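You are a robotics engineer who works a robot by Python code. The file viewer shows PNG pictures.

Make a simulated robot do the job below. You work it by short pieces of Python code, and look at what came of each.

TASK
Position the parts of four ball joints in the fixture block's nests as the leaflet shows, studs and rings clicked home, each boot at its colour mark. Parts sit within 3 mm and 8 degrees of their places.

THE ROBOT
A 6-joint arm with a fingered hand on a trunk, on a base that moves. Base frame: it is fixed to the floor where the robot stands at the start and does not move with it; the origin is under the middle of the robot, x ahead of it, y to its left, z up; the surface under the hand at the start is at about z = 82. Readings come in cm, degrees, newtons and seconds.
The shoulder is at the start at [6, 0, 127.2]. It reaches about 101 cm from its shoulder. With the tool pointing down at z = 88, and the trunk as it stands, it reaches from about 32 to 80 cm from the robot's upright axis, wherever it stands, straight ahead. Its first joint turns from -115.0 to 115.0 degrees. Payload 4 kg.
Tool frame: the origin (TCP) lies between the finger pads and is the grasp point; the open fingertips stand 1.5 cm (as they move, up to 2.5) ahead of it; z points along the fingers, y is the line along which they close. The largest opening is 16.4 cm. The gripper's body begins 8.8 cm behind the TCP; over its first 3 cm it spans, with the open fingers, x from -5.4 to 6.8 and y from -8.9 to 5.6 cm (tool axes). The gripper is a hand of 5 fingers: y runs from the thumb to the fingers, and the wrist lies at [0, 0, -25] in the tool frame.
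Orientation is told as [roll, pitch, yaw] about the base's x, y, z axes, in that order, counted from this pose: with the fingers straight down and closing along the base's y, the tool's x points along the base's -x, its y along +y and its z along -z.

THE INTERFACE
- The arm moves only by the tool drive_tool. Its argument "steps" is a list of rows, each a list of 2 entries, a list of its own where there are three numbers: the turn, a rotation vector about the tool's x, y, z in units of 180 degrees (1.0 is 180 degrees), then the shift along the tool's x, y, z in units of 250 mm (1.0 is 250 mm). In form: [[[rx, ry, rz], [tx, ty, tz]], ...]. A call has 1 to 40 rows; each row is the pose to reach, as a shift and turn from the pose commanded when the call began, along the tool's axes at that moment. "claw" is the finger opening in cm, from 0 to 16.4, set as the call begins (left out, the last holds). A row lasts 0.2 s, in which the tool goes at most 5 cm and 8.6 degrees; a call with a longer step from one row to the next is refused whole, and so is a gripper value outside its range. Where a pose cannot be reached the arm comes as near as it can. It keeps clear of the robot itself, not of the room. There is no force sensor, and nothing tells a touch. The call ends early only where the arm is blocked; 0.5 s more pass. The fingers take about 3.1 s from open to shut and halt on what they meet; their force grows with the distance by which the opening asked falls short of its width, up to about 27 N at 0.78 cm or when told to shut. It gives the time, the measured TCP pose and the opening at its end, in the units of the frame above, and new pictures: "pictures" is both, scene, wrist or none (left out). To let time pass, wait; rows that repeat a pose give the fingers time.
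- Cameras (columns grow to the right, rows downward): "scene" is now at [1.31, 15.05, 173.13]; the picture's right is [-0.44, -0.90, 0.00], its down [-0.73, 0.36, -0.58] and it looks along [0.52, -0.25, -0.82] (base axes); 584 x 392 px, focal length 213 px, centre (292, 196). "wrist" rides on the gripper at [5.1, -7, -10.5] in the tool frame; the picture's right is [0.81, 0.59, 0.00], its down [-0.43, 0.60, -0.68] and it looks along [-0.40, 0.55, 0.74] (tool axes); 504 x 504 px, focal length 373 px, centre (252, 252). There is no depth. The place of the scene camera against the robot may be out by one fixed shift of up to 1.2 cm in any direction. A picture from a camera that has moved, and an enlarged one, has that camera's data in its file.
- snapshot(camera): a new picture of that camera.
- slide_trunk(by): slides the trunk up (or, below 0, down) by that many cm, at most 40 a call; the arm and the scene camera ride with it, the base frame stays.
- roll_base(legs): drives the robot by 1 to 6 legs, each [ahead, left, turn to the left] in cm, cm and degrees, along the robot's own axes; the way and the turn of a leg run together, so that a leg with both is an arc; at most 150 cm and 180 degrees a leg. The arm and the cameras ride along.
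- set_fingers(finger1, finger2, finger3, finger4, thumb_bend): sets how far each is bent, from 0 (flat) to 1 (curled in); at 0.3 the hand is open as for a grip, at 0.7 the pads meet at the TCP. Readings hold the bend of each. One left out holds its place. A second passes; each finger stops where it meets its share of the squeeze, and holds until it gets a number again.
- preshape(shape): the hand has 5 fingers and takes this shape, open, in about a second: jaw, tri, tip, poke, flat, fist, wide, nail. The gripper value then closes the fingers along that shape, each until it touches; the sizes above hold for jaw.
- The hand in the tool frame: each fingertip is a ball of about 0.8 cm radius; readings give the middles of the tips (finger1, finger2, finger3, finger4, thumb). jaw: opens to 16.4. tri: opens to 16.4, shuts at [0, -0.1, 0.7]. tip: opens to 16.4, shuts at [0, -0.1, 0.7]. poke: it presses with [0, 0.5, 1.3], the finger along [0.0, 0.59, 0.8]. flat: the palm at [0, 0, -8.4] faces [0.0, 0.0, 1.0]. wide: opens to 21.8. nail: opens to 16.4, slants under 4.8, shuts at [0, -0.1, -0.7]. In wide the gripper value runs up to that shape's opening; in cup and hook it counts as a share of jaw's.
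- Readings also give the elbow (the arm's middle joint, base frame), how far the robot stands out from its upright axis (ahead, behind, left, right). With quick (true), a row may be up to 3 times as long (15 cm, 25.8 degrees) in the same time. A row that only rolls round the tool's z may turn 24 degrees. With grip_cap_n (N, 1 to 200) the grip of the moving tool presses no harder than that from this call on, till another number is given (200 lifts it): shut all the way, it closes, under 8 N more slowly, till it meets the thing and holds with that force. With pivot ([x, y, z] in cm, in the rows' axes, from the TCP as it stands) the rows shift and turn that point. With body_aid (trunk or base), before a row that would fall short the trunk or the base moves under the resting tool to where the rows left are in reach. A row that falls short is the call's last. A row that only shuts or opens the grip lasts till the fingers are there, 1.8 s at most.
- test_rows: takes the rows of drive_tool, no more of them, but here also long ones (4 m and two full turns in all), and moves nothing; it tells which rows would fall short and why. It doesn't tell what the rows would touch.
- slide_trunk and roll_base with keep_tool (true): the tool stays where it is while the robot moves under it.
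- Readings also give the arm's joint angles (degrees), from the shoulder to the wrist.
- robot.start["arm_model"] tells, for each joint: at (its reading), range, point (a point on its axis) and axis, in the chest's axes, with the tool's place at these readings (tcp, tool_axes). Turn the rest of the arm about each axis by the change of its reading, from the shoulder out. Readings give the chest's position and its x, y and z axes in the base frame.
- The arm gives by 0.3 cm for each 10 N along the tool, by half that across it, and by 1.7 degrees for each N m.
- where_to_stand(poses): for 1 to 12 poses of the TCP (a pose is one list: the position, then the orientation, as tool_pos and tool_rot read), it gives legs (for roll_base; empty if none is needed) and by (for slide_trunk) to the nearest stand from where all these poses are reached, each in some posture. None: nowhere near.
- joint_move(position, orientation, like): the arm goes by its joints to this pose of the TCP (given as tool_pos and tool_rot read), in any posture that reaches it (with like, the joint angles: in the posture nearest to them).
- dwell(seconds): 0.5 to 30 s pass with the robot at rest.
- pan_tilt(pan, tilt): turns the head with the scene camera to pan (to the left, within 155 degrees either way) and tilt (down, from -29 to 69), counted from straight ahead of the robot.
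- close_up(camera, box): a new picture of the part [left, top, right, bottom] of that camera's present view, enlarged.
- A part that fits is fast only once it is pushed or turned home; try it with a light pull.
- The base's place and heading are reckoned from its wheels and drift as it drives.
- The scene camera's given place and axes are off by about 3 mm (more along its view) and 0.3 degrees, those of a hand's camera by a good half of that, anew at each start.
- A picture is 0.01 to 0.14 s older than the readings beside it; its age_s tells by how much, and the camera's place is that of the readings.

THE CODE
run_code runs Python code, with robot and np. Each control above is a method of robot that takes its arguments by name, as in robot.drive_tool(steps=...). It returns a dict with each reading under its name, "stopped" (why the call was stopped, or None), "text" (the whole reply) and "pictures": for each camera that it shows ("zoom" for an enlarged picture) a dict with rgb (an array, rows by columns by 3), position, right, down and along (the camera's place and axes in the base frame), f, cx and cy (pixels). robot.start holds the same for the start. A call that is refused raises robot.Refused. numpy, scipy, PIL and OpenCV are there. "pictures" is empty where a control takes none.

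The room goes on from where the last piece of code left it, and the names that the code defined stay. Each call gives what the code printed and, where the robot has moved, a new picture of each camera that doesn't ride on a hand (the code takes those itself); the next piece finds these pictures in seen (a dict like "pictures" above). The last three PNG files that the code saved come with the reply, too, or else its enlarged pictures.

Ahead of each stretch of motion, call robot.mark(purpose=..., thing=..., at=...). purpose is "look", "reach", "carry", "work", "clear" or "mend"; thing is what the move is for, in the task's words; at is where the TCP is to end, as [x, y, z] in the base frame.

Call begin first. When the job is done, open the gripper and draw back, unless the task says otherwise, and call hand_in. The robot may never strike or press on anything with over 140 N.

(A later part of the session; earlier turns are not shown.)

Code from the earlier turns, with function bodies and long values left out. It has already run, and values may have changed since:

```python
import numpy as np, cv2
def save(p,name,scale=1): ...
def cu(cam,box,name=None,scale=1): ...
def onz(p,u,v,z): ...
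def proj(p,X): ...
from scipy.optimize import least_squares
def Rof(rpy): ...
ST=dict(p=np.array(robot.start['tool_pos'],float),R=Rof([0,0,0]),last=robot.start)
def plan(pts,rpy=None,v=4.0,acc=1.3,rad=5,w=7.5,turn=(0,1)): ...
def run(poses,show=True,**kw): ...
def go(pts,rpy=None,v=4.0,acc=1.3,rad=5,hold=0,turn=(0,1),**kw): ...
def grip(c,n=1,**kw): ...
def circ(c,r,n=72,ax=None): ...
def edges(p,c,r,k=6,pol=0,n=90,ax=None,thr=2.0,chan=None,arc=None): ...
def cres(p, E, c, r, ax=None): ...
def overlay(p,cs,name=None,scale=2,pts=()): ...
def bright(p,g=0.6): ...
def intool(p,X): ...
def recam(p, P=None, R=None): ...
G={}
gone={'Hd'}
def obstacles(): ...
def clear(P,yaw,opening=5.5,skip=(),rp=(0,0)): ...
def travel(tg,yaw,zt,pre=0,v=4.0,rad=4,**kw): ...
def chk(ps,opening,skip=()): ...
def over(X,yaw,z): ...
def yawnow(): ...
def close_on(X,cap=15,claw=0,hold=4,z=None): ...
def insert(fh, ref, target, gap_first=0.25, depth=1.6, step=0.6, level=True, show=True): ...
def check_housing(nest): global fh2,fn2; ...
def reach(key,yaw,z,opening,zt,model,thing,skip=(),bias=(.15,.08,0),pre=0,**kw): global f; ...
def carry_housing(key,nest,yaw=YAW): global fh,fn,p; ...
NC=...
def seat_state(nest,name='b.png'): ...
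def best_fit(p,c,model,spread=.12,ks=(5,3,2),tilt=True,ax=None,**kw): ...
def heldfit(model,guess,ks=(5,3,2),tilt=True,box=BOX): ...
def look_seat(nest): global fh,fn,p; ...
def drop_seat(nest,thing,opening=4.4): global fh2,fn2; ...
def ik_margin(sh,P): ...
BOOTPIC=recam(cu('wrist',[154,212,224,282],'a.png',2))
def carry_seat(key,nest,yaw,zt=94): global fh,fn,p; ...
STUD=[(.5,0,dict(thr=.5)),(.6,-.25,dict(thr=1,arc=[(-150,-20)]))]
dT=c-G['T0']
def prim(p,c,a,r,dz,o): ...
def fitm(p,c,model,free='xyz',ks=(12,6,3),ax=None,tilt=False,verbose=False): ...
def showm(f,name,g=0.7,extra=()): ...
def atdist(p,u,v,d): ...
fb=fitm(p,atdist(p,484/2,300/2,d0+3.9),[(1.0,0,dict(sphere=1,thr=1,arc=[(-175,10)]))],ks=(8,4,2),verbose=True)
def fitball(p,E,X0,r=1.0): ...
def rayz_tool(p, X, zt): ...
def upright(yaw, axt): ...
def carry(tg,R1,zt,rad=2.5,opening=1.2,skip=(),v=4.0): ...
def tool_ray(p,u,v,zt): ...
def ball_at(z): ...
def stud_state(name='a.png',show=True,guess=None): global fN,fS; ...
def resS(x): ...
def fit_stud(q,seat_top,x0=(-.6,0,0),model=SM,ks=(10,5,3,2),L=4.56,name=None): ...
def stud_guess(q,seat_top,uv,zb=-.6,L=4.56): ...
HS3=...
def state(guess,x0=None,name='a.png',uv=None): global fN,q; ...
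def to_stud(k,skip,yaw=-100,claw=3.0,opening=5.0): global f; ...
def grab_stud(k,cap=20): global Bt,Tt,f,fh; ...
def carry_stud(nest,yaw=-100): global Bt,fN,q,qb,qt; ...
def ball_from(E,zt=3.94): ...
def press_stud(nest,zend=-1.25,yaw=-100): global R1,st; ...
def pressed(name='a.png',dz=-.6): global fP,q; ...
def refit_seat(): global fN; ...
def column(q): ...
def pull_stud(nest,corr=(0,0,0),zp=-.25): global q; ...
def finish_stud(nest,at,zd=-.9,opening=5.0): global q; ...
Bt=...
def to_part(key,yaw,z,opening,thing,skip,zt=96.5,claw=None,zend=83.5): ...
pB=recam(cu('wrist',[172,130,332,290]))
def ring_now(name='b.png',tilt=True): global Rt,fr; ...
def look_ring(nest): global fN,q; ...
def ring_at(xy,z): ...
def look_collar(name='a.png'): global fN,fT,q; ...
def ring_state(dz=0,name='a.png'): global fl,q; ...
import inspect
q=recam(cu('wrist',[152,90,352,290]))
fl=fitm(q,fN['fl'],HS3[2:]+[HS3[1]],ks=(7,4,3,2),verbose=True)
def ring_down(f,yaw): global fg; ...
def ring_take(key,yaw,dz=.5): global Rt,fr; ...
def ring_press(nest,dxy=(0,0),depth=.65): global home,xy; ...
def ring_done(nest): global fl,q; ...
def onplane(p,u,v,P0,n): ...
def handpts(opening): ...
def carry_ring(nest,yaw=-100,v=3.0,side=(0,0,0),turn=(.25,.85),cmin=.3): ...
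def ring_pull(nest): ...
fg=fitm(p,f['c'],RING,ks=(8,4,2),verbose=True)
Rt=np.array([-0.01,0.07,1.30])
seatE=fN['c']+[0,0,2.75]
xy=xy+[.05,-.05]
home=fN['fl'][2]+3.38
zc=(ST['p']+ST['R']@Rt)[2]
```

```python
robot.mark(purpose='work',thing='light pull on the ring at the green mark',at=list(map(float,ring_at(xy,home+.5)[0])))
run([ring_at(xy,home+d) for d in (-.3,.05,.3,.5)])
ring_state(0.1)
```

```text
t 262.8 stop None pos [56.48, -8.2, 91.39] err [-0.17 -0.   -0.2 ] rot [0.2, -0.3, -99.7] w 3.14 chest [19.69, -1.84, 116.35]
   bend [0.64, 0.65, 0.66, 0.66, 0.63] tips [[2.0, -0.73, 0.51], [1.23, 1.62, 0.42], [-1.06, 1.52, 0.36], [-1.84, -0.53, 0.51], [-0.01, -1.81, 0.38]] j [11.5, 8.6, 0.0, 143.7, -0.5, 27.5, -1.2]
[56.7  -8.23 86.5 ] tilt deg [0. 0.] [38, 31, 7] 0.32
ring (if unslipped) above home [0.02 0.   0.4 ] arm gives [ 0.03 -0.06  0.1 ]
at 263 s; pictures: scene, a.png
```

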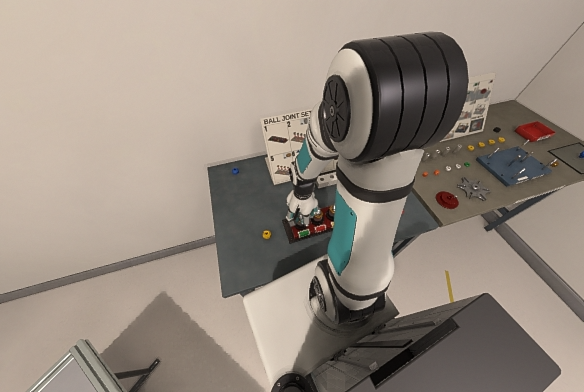

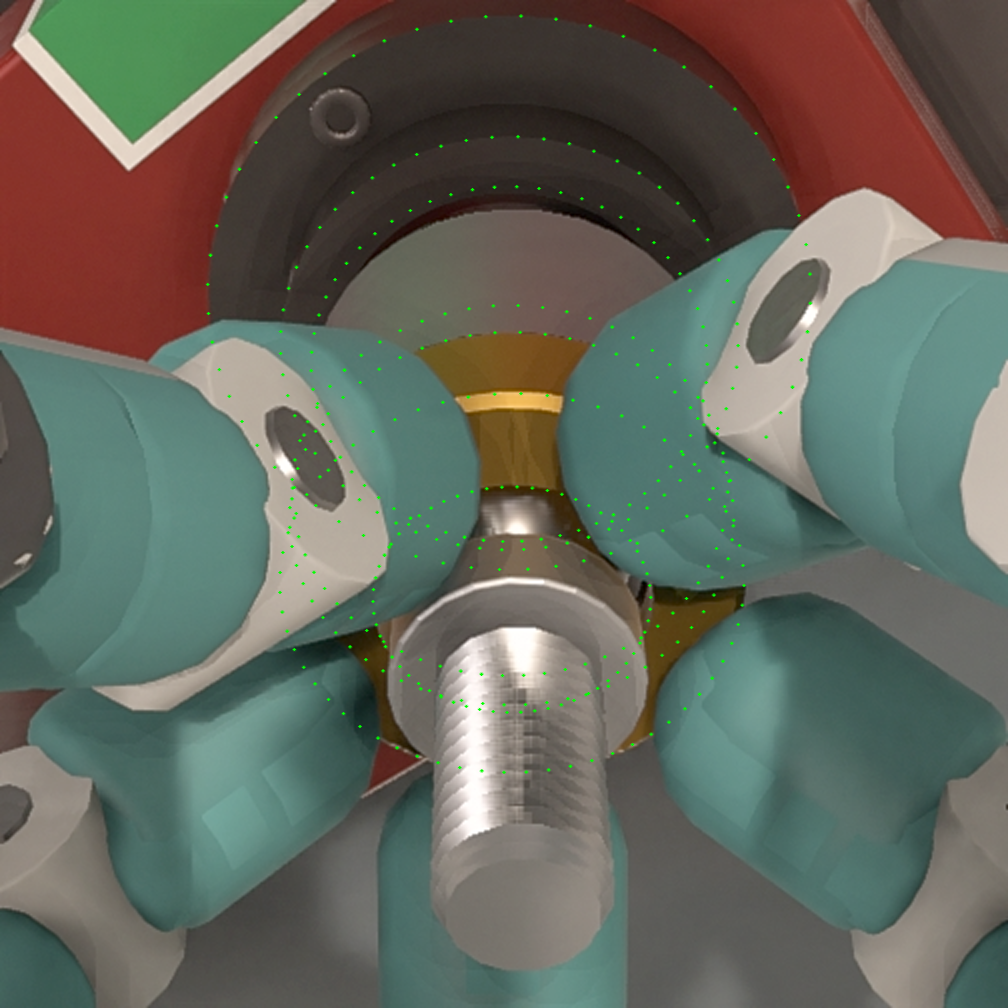

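```python
ring_done('green')
save(bright(BOOTPIC,.8),'b.png',2)
print({k:np.round(BOOTPIC[k],2) for k in('position','along','f')})
for k in('Bgreen','Bred','Byellow','Bblue'): print(k,proj(BOOTPIC,G[k]))
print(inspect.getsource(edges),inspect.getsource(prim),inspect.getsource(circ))
```

```text
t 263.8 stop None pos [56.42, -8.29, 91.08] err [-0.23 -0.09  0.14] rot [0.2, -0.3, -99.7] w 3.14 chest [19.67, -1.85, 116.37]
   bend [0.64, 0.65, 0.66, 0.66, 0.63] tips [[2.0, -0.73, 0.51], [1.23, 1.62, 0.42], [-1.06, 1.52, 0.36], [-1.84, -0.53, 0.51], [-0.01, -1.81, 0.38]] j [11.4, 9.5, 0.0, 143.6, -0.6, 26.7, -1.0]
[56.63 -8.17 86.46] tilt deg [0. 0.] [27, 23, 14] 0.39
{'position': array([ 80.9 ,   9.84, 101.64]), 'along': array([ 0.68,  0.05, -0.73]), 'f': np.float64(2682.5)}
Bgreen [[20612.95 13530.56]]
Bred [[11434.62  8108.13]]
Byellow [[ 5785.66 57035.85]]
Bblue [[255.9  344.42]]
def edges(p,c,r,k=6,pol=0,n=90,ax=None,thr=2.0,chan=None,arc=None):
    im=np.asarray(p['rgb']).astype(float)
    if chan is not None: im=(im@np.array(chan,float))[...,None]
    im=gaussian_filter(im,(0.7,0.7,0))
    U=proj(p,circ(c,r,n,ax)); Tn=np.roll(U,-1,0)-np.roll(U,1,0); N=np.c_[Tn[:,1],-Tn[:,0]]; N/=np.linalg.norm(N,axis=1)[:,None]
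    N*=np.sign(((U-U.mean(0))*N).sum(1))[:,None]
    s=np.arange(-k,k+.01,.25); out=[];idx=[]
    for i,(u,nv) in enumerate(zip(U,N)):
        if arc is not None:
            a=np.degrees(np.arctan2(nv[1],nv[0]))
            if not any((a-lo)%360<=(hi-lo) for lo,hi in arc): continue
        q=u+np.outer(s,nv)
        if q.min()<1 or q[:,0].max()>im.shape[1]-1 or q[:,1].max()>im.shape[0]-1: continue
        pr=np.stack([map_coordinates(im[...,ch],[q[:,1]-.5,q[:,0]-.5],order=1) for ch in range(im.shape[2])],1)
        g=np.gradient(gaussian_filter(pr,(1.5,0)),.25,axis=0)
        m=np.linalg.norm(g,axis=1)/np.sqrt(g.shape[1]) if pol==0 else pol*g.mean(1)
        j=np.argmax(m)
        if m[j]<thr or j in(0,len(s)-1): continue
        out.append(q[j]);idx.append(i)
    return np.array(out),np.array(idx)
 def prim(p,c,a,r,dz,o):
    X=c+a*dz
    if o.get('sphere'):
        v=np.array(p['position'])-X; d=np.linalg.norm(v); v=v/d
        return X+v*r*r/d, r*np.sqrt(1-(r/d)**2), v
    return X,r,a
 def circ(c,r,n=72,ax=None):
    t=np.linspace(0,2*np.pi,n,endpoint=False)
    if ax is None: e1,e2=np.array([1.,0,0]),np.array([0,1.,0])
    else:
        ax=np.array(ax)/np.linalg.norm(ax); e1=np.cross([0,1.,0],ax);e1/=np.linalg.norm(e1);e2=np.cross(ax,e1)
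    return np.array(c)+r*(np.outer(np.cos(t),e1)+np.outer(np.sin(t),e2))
at 265 s; pictures: scene, a.png, b.png
```

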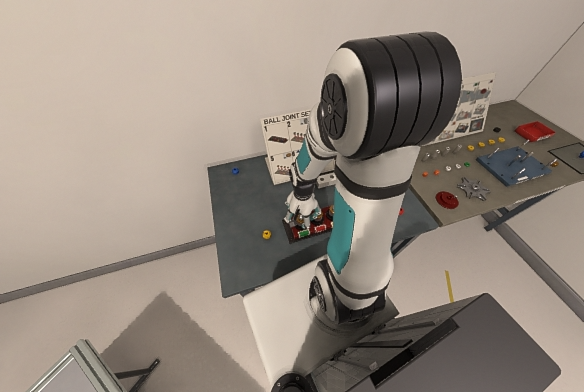

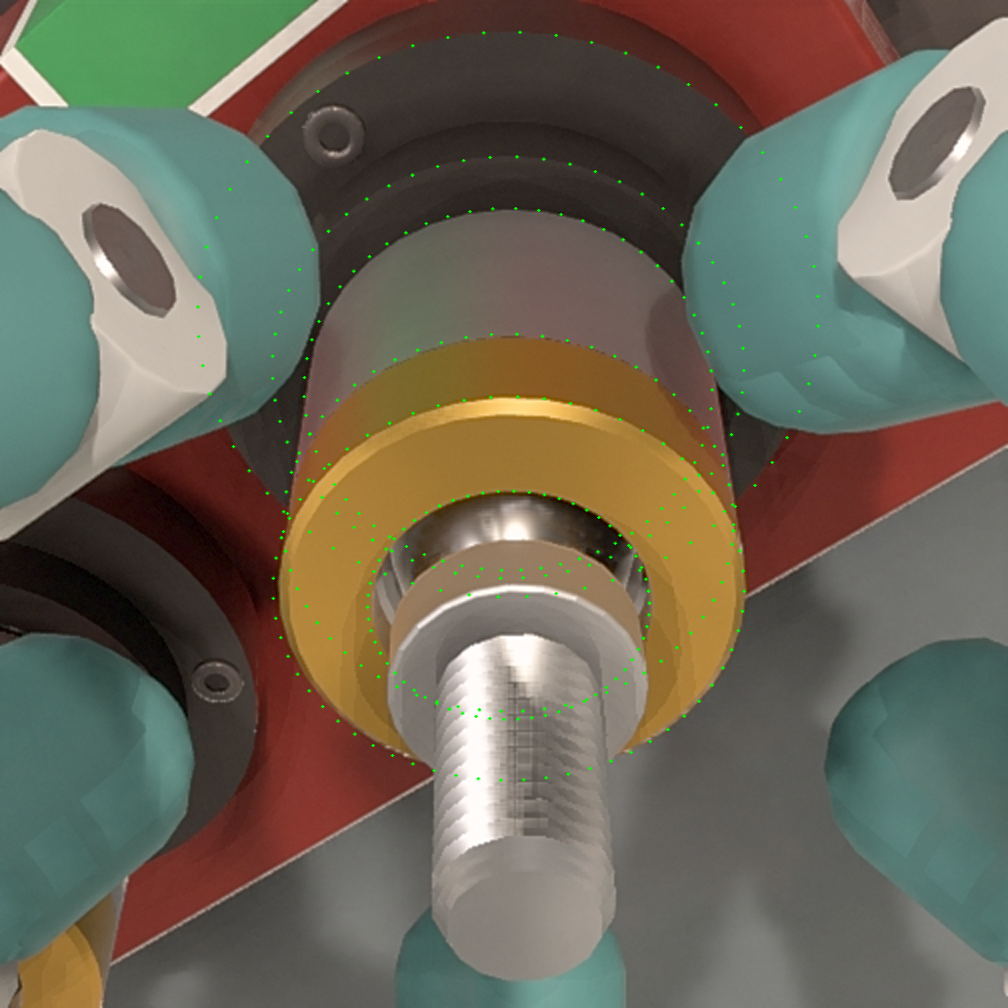

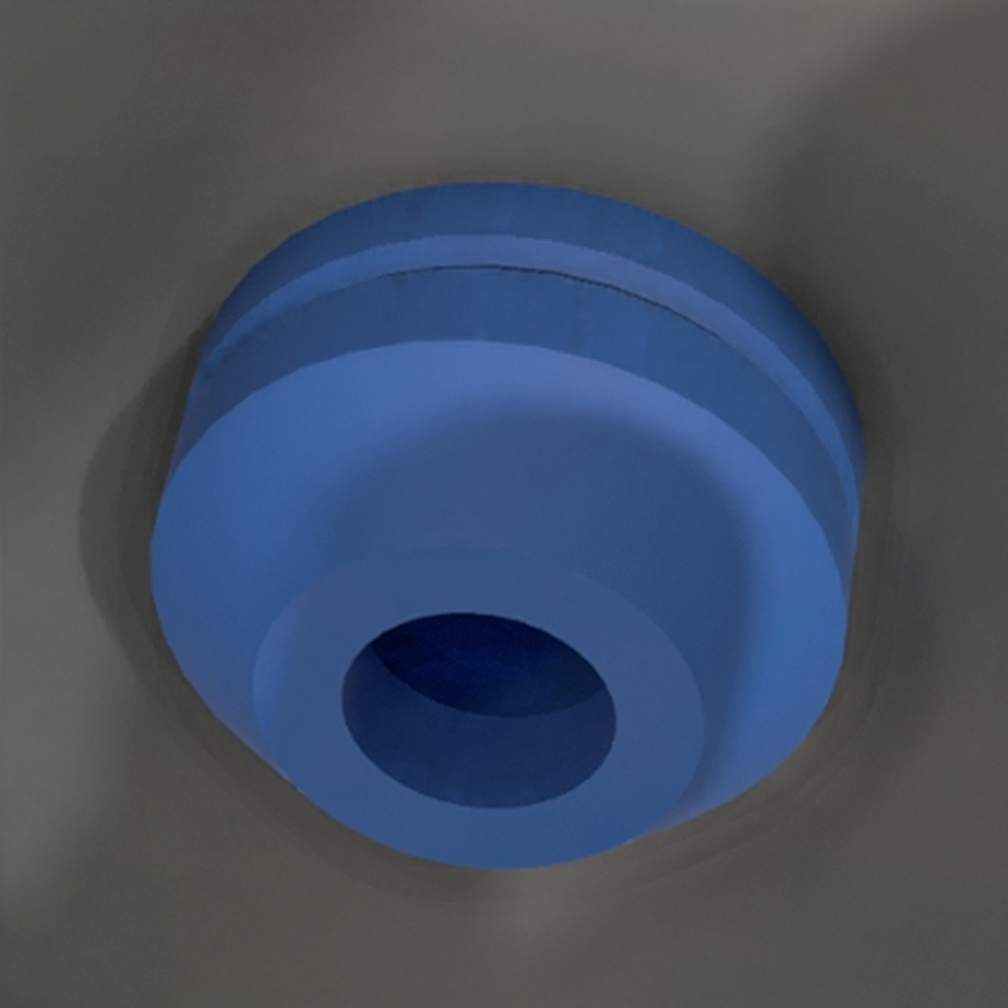

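```python
print([(y_,clear(over(G['Byellow'],y_,83.3),y_,5.4,skip=['Byellow'])) for y_ in(-110,-100,-90)])
to_part('Byellow',-100,87.6,5.4,'yellow boot',['stud green','nest green'],zt=96.0,zend=83.3)
pB1=recam(cu('wrist',[177,105,327,255]));save(bright(pB1,.8),'a.png',2)
```

```text
[(-110, [(2.4, 'plate'), (4.2, 'block')]), (-100, [(2.1, 'plate'), (3.8, 'block')]), (-90, [(1.9, 'plate'), (3.5, 'block')])]
clearance (1.32, 'stud red row 0/10') | every row is in reach
t 267.2 stop None pos [59.56, 5.93, 87.48] err [-0.12  0.09 -0.12] rot [0.2, -0.3, -99.7] w 5.52 chest [19.66, -1.82, 116.24]
   bend [0.57, 0.57, 0.57, 0.57, 0.56] tips [[3.33, -1.1, 0.67], [1.94, 2.9, 0.6], [-1.99, 2.9, 0.63], [-3.33, -1.11, 0.66], [-0.01, -3.51, 0.63]] j [-13.0, 19.2, 0.0, 137.8, -0.8, 22.8, 23.5]
at 267 s; pictures: scene, a.png
```

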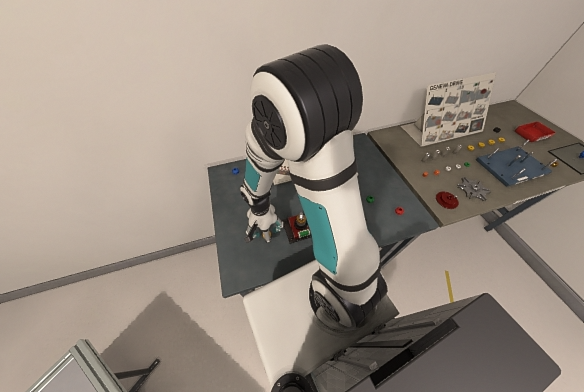

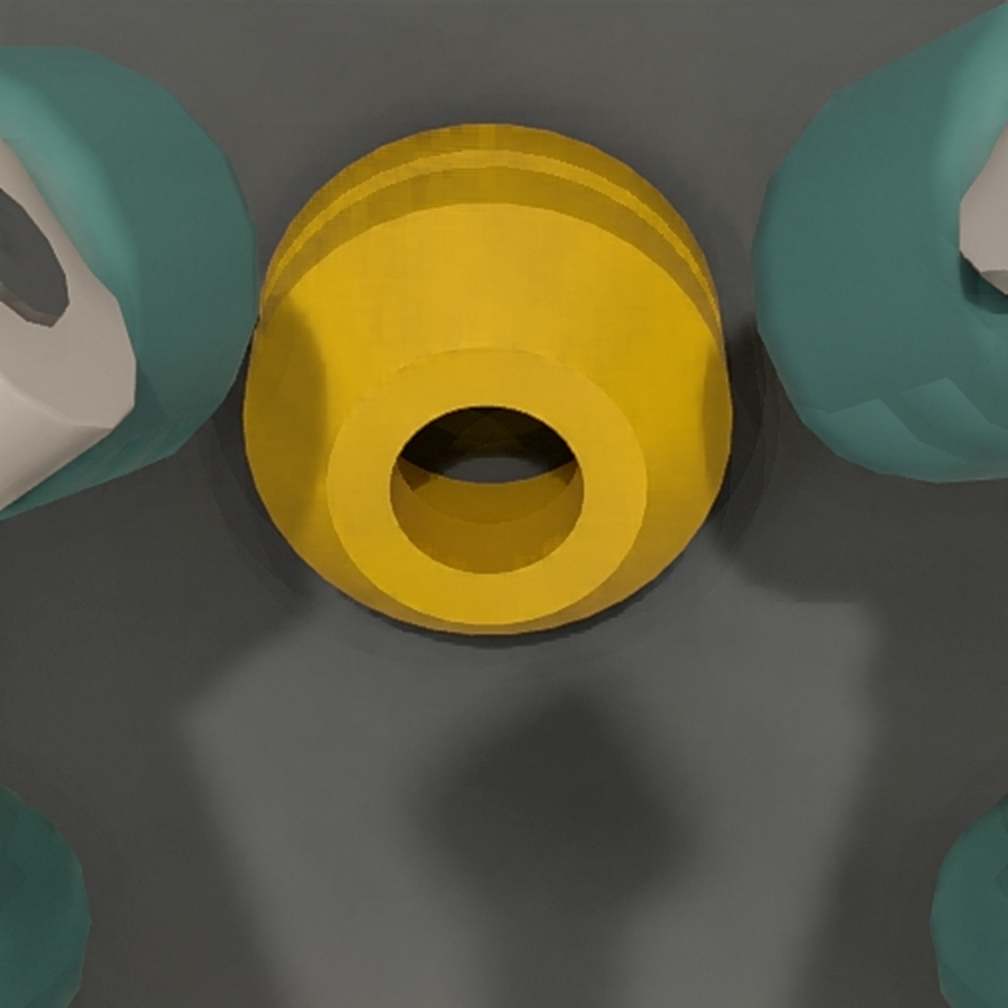

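```python
p=pB1; ztab=81.8
def fit_profile(p,c,prof,ztab,ks=(8,4,2)):
    # prof: list of [r,h,opts]; rings 0/1 share radius, 2/3 share height
    x=np.array([c[0],c[1],prof[0][0],prof[1][1],prof[2][0],prof[3][0],prof[2][1],prof[4][1]])
    def circs(x): 
        C=lambda h:np.array([x[0],x[1],ztab+h])
        return [(C(0),x[2]),(C(x[3]),x[2]),(C(x[6]),x[4]),(C(x[6]),x[5]),(C(x[7]),x[5])]
    for k in ks:
        Es=[edges(p,cc,r,k,**pr[2])[0] for (cc,r),pr in zip(circs(x),prof)]
        x=least_squares(lambda x:np.concatenate([cres(p,E,cc,r,np.array([0,0,1.])) for E,(cc,r) in zip(Es,circs(x)) if len(E)]),x,loss='cauchy',f_scale=max(.4,k/6),diff_step=1e-6).x
    print(x,[ (len(E),round(float(np.median(np.abs(cres(p,E,cc,r,np.array([0,0,1.]))))),2)) for E,(cc,r) in zip(Es,circs(x))])
    return x,circs(x)
c=onz(p,487/2,490/2,ztab+2.0)
prof=[[1.7,0,dict(arc=[(-150,-30)],thr=2)],[1.7,1.2,dict(arc=[(-130,-50),(-10,190)],thr=1.5)],[1.05,2.0,dict(thr=.5)],[.63,2.0,dict(thr=2)],[.63,1.0,dict(arc=[(50,130)],thr=2)]]
overlay(bright(p,.8),[(np.r_[c[:2],ztab+h],r) for r,h,_ in prof],'b.png')
x,cs=fit_profile(p,c,prof,ztab,ks=(12,6,3,2));overlay(bright(p,.8),cs,'a.png');
```

```text
[59.72  5.6   1.66  1.18  1.05  0.64  1.94  0.79] [(30, 0.24), (72, 0.24), (90, 0.23), (90, 0.03), (21, 0.61)]
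at 267 s; pictures: b.png, a.png
```

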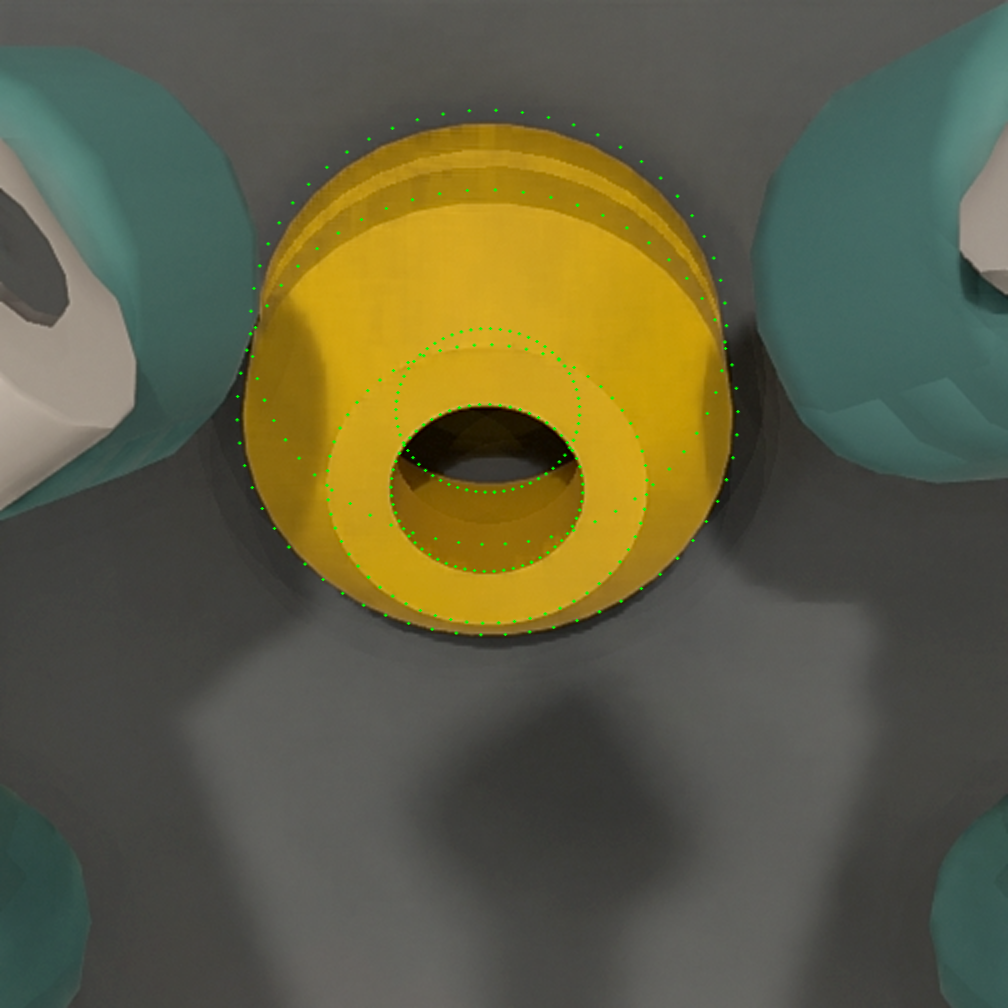

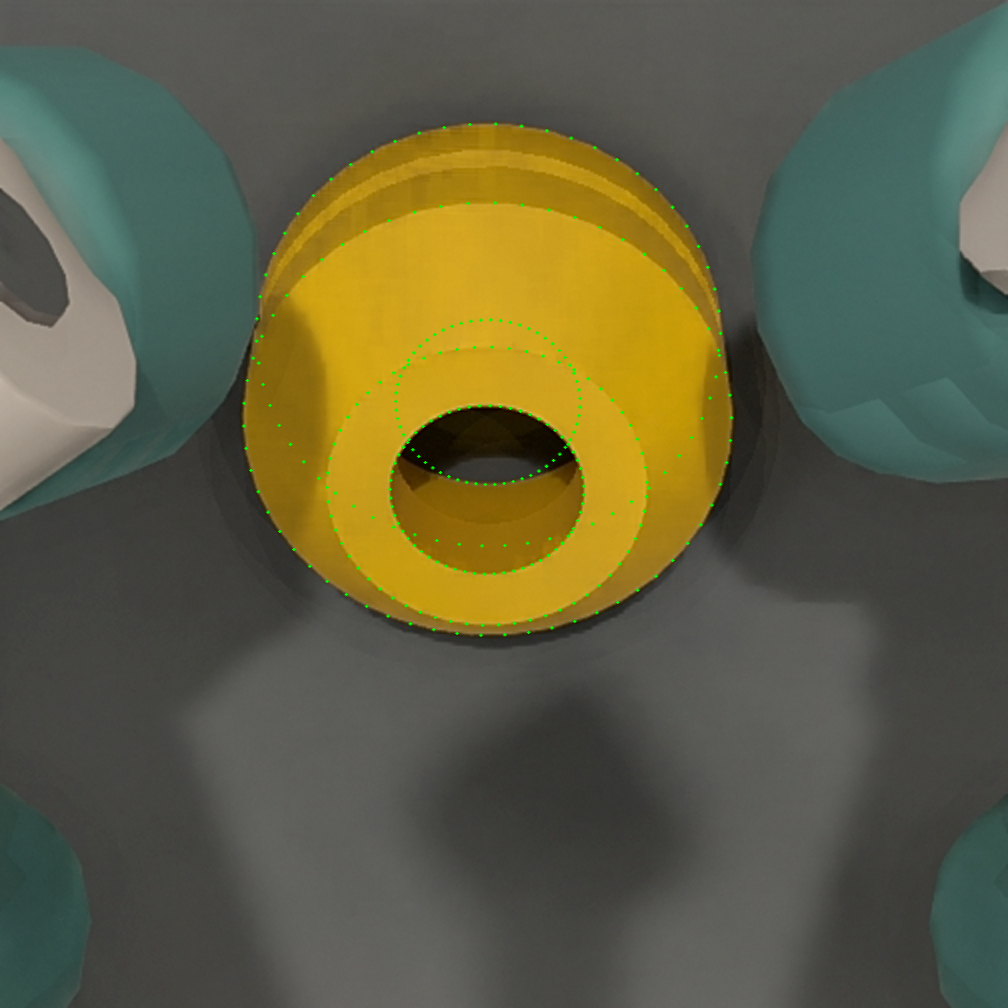

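```python
BH=1.94
BOOT=[(.64,0,dict(thr=1.5)),(1.05,0,dict(thr=.5)),(1.66,-.76,dict(arc=[(-120,-60)],thr=1)),(1.66,-BH,dict(arc=[(-120,-60)],thr=1.5))]
BOOTF=BOOT+[(1.66,-.76,dict(arc=[(-10,30),(150,190)],thr=1.5))]
f=fitm(p,np.r_[x[:2],ztab+BH],BOOTF,ks=(4,2),verbose=True)
def boot_down(f,yaw,dz=.05):
    global fg,pB
    go([over(f['c'],yaw,f['c'][2]+dz)],v=1.8,acc=.7,claw=4.4)
    pB=recam(cu('wrist',[172,140,332,300]))
    fg=best_fit(pB,f['c'],BOOTF,ks=(5,3,2),tilt=False);print('in tool',intool(pB,fg['c']));showm(fg,'a.png')
boot_down(f,-100)
```

```text
[59.72  5.6  83.75] tilt deg [0. 0.] [90, 86, 16, 16, 18] 0.31
t 268.4 stop None pos [59.36, 5.48, 83.71] err [-0.35 -0.09 -0.09] rot [0.2, -0.3, -99.7] w 4.43 chest [19.66, -1.83, 116.24]
   bend [0.6, 0.6, 0.6, 0.6, 0.59] tips [[2.69, -0.8, 0.53], [1.73, 2.26, 0.57], [-1.65, 2.4, 0.7], [-2.69, -0.9, 0.61], [0.01, -2.9, 0.61]] j [-12.4, 26.0, 0.0, 137.0, -1.0, 16.9, 23.2]
[59.8   5.65 83.78] tilt deg [0. 0.] [90, 89, 15, 15, 18] 0.39
in tool [0.09 0.07 0.01]
at 268 s; pictures: scene, a.png
```

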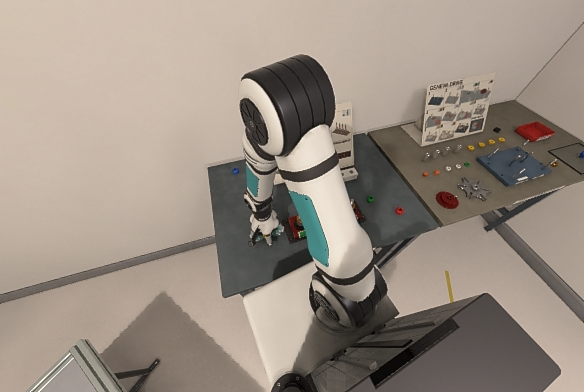

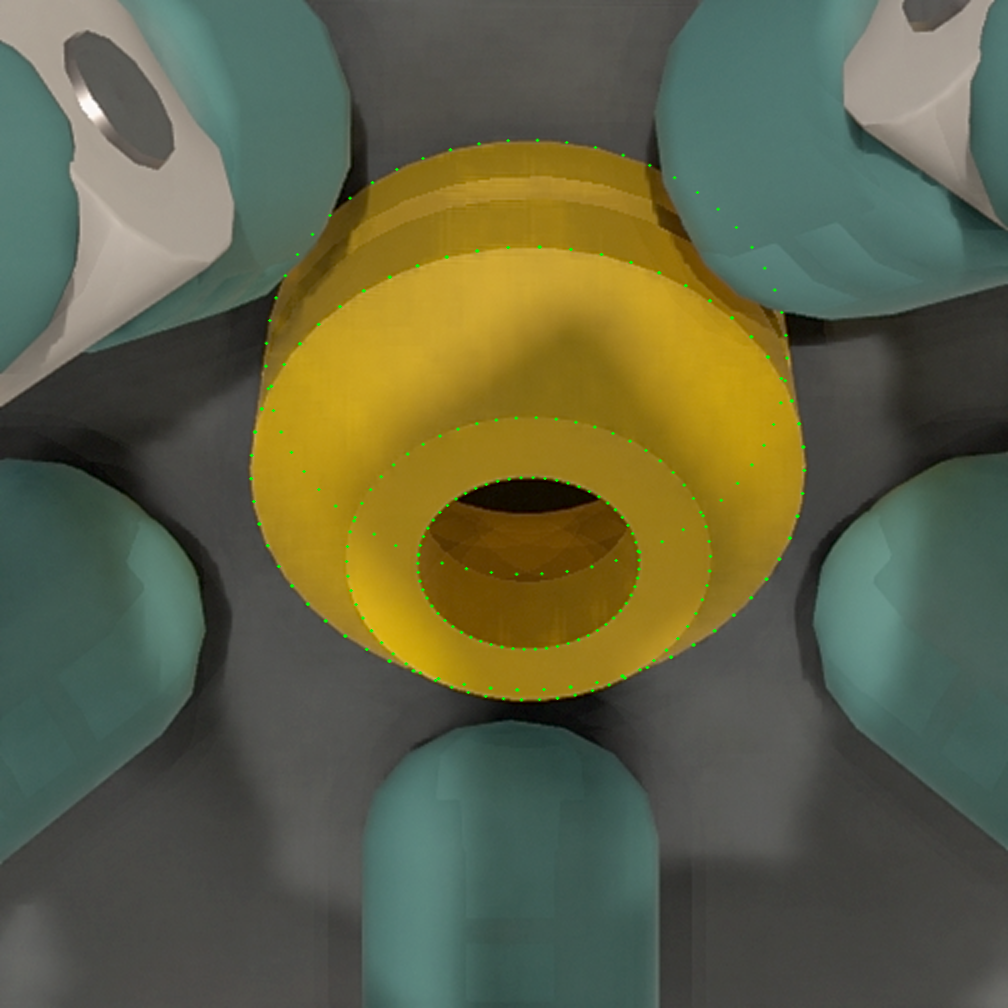

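```python
def boot_now(name='b.png',guess=None,tilt=True):
    global Bt,fb
    p=recam(cu('wrist',[172,140,332,300]))
    fb=best_fit(p,ST['p']+ST['R']@(Bt if guess is None else np.array(guess)),BOOT,ks=(5,3,2),tilt=tilt);Bt=intool(p,fb['c']);print('boot in tool',Bt);showm(fb,name)
run([(over(fg['c'],-100,fg['c'][2]-.13),ST['R'])])
grip(0,grip_cap_n=5)
boot_now('a.png',[0,0,-.1])
```

```text
t 268.9 stop None pos [59.59, 5.47, 83.59] err [-0.2  -0.15 -0.06] rot [0.2, -0.3, -99.7] w 4.38 chest [19.67, -1.82, 116.24]
   bend [0.6, 0.59, 0.6, 0.6, 0.6] tips [[2.77, -0.87, 0.57], [1.79, 2.39, 0.6], [-1.65, 2.4, 0.7], [-2.69, -0.87, 0.56], [0.0, -3.02, 0.71]] j [-12.4, 26.2, 0.0, 136.6, -1.0, 17.0, 23.2]
t 270.0 stop None pos [59.58, 5.47, 83.63] err [-0.21 -0.15 -0.02] rot [0.2, -0.3, -99.7] w 2.8 chest [19.65, -1.83, 116.24]
   bend [0.62, 0.62, 0.62, 0.63, 0.63] tips [[2.33, -0.74, 0.69], [1.35, 1.98, 0.66], [-1.45, 1.89, 0.71], [-1.98, -0.66, 0.74], [-0.01, -2.25, 0.79]] j [-12.4, 26.2, 0.0, 136.7, -1.0, 17.0, 23.2]
[60.06  5.53 83.67] tilt deg [-0.37 -0.08] [90, 89, 13, 10] 0.36
boot in tool [-0.04  0.27 -0.01]
at 270 s; pictures: scene, a.png
```

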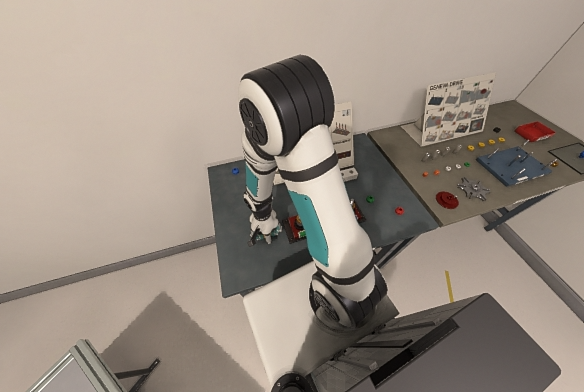

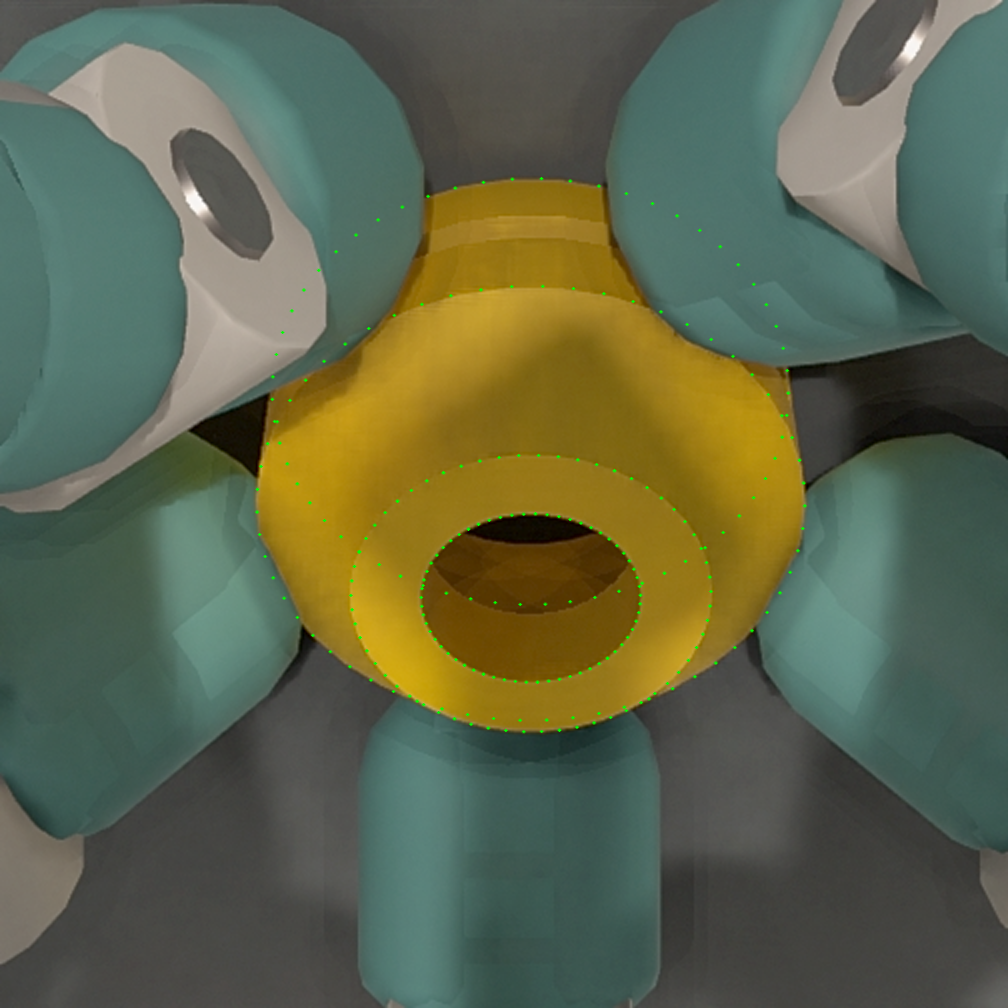

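```python
robot.mark(purpose='carry',thing='yellow boot',at=list(map(float,ST['p']+[0,0,2])))
go([ST['p']+[0,0,2.0]],v=.8,acc=.25)
boot_now('b.png',[-.04,.15,.2])
```

```text
t 271.5 stop None pos [59.61, 5.45, 85.6] err [-0.18 -0.17 -0.05] rot [0.2, -0.3, -99.7] w 2.7 chest [19.65, -1.83, 116.24]
   bend [0.63, 0.63, 0.63, 0.64, 0.64] tips [[2.08, -0.7, 0.68], [1.4, 1.89, 0.7], [-1.36, 1.8, 0.73], [-2.04, -0.66, 0.63], [-0.01, -2.11, 0.65]] j [-12.5, 22.5, 0.0, 137.4, -0.8, 19.9, 23.1]
[60.08  5.54 85.7 ] tilt deg [0.31 0.8 ] [90, 85, 11, 8] 0.34
boot in tool [-0.03  0.29 -0.05]
at 272 s; pictures: scene, b.png
```

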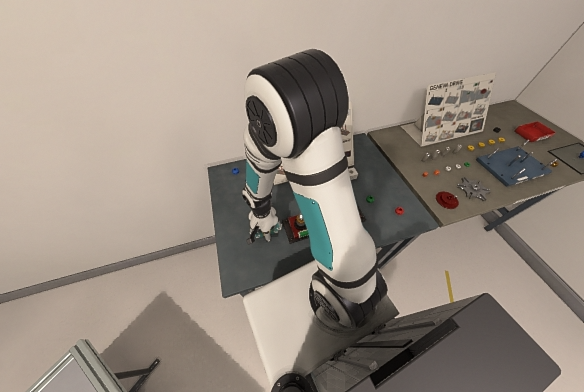

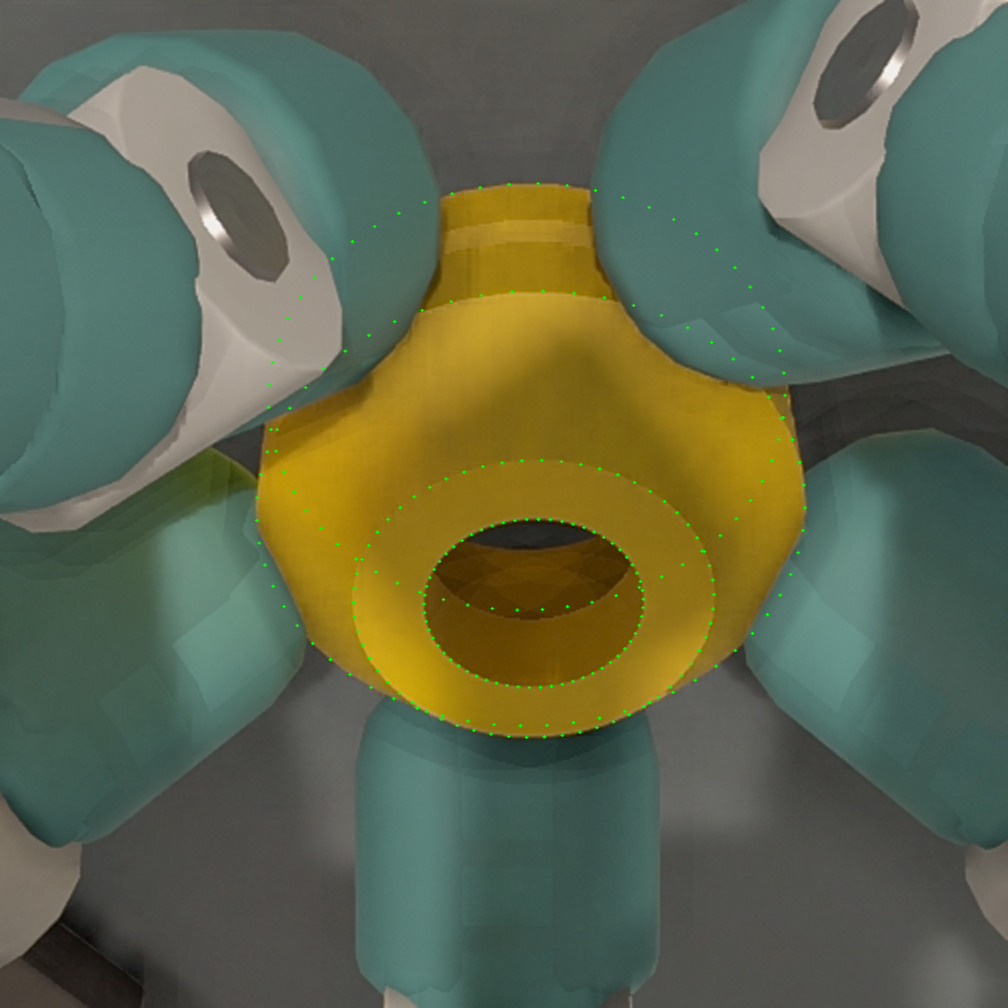

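```python
gone.add('Byellow')
def look_stud(nest,name='a.png'):
    global q,fN,fT
    q=recam(cu('wrist',[162,15,342,195]))
    fl=fitm(q,NC[nest],HS3[2:],ks=(10,6,3,2),verbose=True)
    g=fitm(q,fl['c']+[0,0,3.38],[(1.8,-.085,{'thr':2,'arc':[(-170,-10)],'pol':-1}),(1.075,0,{'chan':(1,0,-1),'pol':1,'thr':1,'arc':[(-160,-20)]})],free='xy',ks=(6,3,2),verbose=True)
    T0=fl['c']+[0,0,6.71]; u,v=proj(recam(robot.snapshot(camera='wrist')['pictures']['wrist']),T0)[0]
    qt=recam(cu('wrist',[int(u-42),int(v-48),int(u+42),int(v+36)]))
    fT=best_fit(qt,T0,STUD,tilt=False,spread=.1,free='xy');showm(fT,'c.png')
    fN=dict(fl=fl['c'],ring=g['c'],T=fT['c'])
    print('ring - nest',g['c']-fl['c'],'stud top - nest',fT['c']-fl['c'],'stud top - boot',fT['c']-(ST['p']+ST['R']@Bt))
    showm(fl,name,extra=[(g['c'],1.075),(g['c']-[0,0,.085],1.8),(fT['c'],.5)])
def carry_boot(nest,yaw=-100,v=3.2,zh=5.3,zt=96.6,turn=(.25,.85),side=(0,0,0)):
    tg=NC[nest]+[0,0,6.71+zh]-Rof([0,0,yaw])@np.r_[Bt[:2],0]
    robot.mark(purpose='carry',thing=f'{nest} boot onto the joint at the {nest} mark',at=list(map(float,NC[nest]+[0,0,3.38+BH]-Rof([0,0,yaw])@Bt)))
    a=ST['p']+side
    ps=plan([[a[0],a[1],zt],tg],[0,0,yaw],v=v,acc=.6,rad=4,turn=turn)
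    c,t=chk(ps,3.0); assert c>.8 and 'every' in t
    run(ps)
    boot_now(); look_stud(nest)
carry_boot('yellow')
```

```text
clearance (2.51, 'stud green row 8/17') | every row is in reach
t 276.1 stop None pos [54.09, -22.07, 98.34] err [-0.23 -0.   -0.02] rot [0.2, -0.2, -99.7] w 2.71 chest [19.46, -1.87, 116.27]
   bend [0.63, 0.63, 0.63, 0.64, 0.64] tips [[2.08, -0.7, 0.68], [1.4, 1.89, 0.7], [-1.36, 1.8, 0.73], [-2.04, -0.66, 0.63], [-0.01, -2.11, 0.65]] j [35.3, 2.3, 0.0, 136.7, -0.1, 40.7, -25.4]
[ 54.61 -22.15  98.41] tilt deg [0.39 0.68] [90, 87, 8, 8] 0.36
boot in tool [-0.03  0.3  -0.05]
[ 54.6  -22.01  86.47] tilt deg [0. 0.] [40, 30] 0.22
[ 54.63 -22.03  89.85] tilt deg [0. 0.] [36, 34] 0.25
[ 54.62 -22.03  93.24] tilt deg [0. 0.] [34, 31] 0.51
ring - nest [ 0.02 -0.02  3.38] stud top - nest [ 0.02 -0.02  6.78] stud top - boot [ 0.01  0.12 -5.17]
at 276 s; pictures: scene, b.png, c.png, a.png
```

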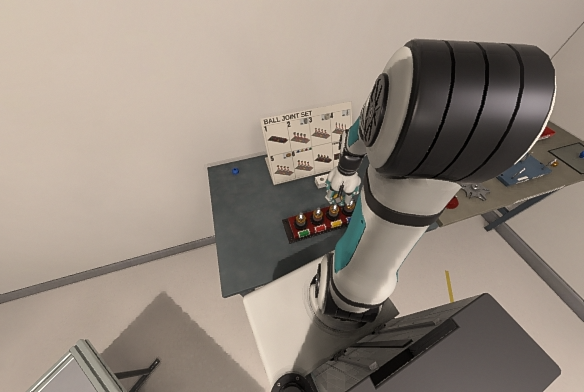

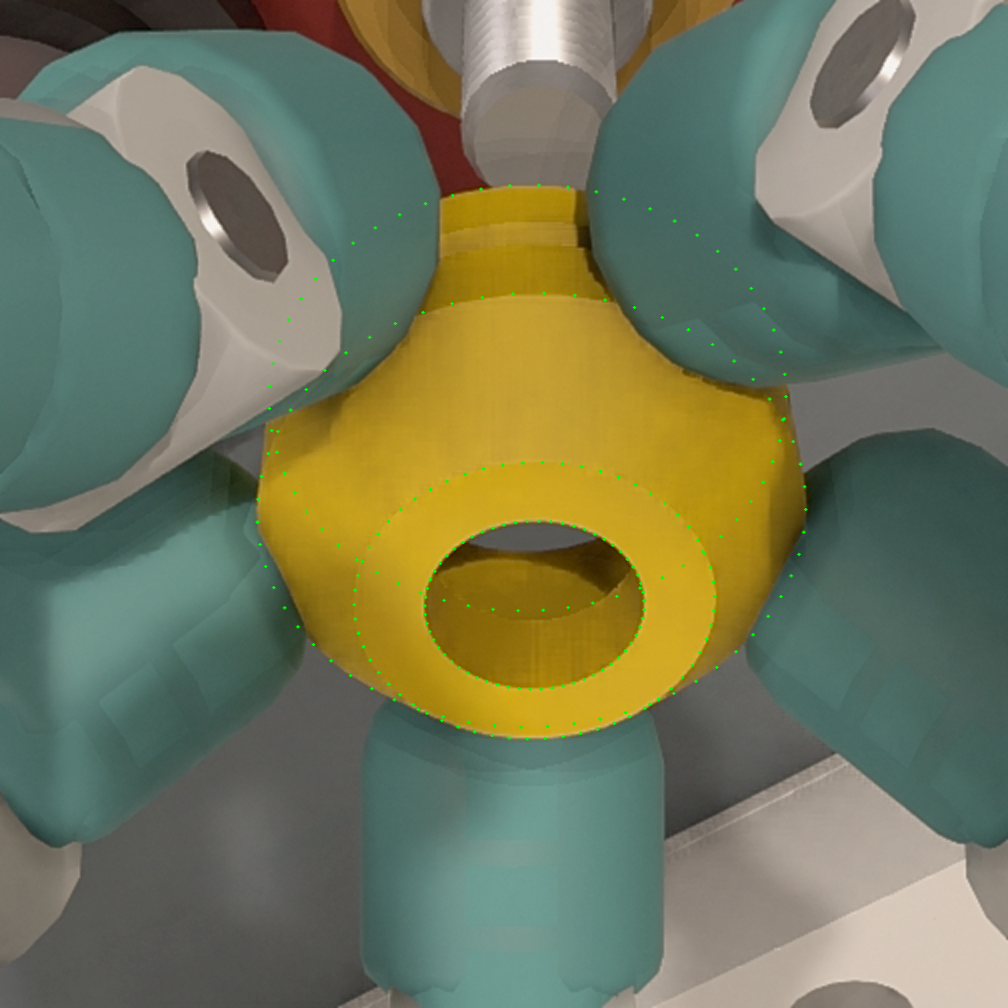

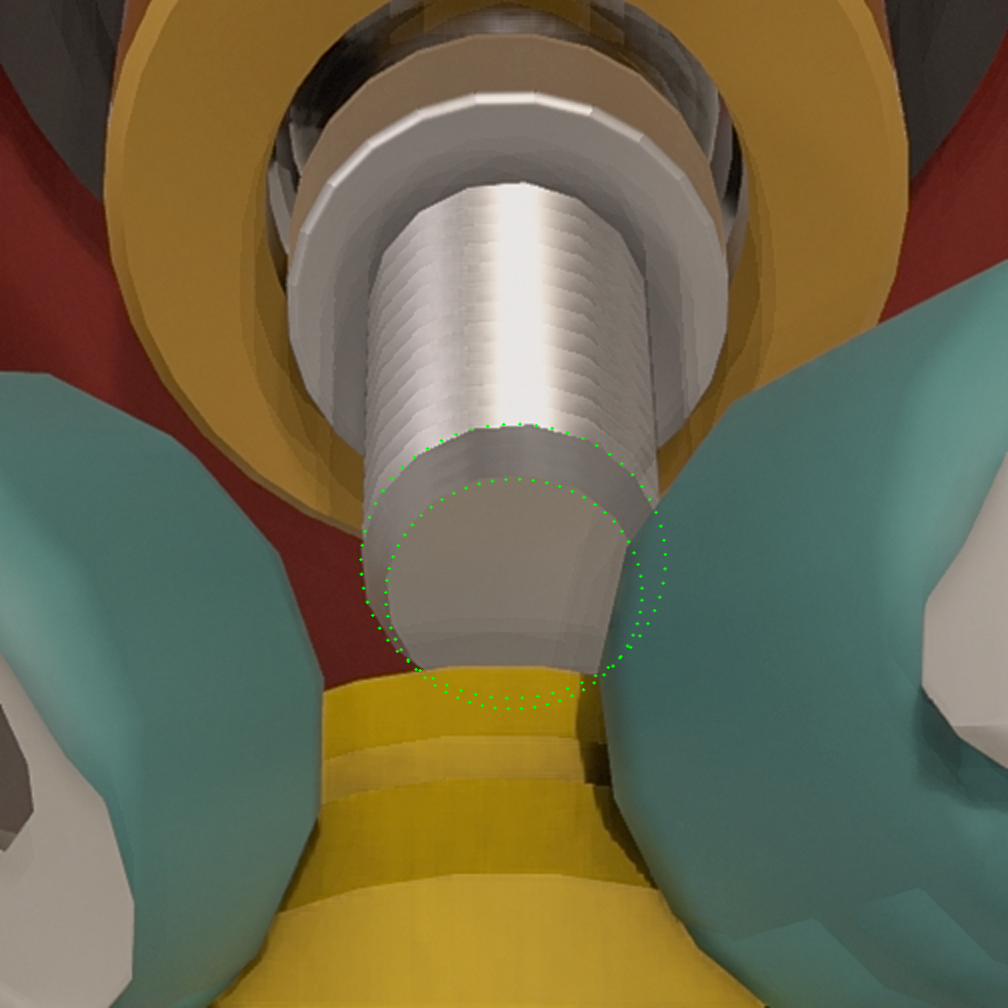

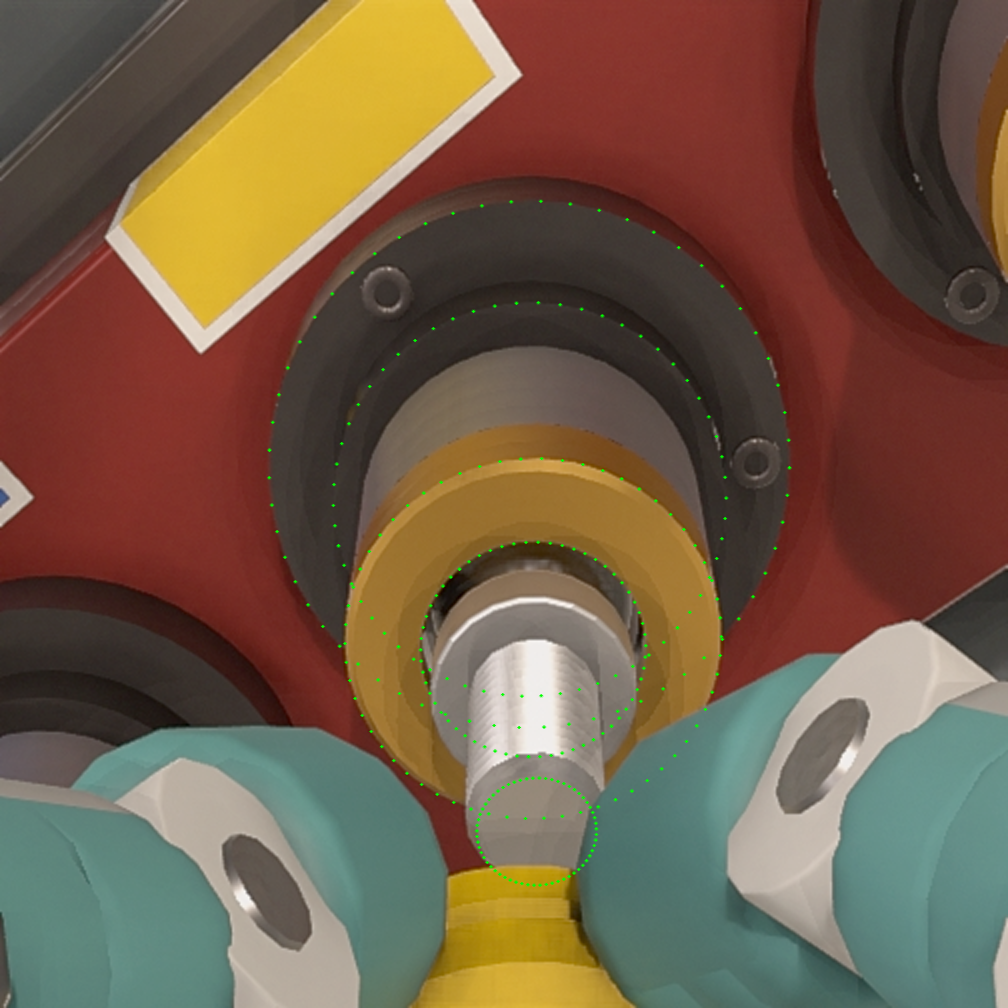

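```python
def boot_at(xy,z): return (np.r_[xy[:2],z]-ST['R']@Bt,ST['R'])
def atz(p,X,z):
    o=np.array(p['position']); return o+(X-o)*(z-o[2])/(X[2]-o[2])
def boot_look(name='a.png',dz=0):
    global q,fl,fb,Bt
    q=recam(cu('wrist',[162,40,342,220]))
    fl=fitm(q,fN['fl']+[0,0,dz],HS3[2:],ks=(7,4,3,2),verbose=True)
    p=recam(cu('wrist',[202,170,322,290]))
    fb=fitm(p,ST['p']+ST['R']@Bt,BOOT,ks=(5,3,2),tilt=True,verbose=True)
    T=fl['c']+dT
    print('boot in tool',intool(p,fb['c']),'was',Bt,'| stud top - boot',T-fb['c'],'| boot above home',fb['c']-fl['c']-[0,0,3.38+BH])
    showm(fl,'c.png',extra=[(fl['c']+[0,0,3.3],1.8)])
    showm(fb,name,extra=[(T,.5)])
dT=atz(q,fN['T'],fN['fl'][2]+6.71)-fN['fl'];print(dT)
T=fN['fl']+dT; xy=T[:2]+[-.04,0]
go([boot_at(xy,T[2]+3)[0],boot_at(xy,T[2]+1.0)[0]],v=1.3,acc=.45,rad=1)
boot_look()
```

```text
[ 0.05 -0.05  6.71]
t 277.6 stop None pos [54.12, -21.82, 94.14] err [-0.2   0.16  0.02] rot [0.2, -0.2, -99.7] w 2.71 chest [19.47, -1.88, 116.27]
   bend [0.63, 0.63, 0.63, 0.64, 0.64] tips [[2.08, -0.7, 0.68], [1.4, 1.89, 0.7], [-1.36, 1.8, 0.73], [-2.04, -0.66, 0.63], [-0.01, -2.11, 0.65]] j [35.0, 8.3, 0.0, 137.9, -0.1, 33.5, -25.1]
[ 54.59 -22.14  86.44] tilt deg [0. 0.] [40, 31] 0.2
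[ 54.59 -22.05  94.21] tilt deg [0.47 0.32] [90, 83, 1, 0] 0.3
boot in tool [-0.03  0.27 -0.08] was [-0.03  0.3  -0.05] | stud top - boot [ 0.05 -0.14 -1.06] | boot above home [-0.01  0.09  2.45]
at 278 s; pictures: scene, c.png, a.png
```

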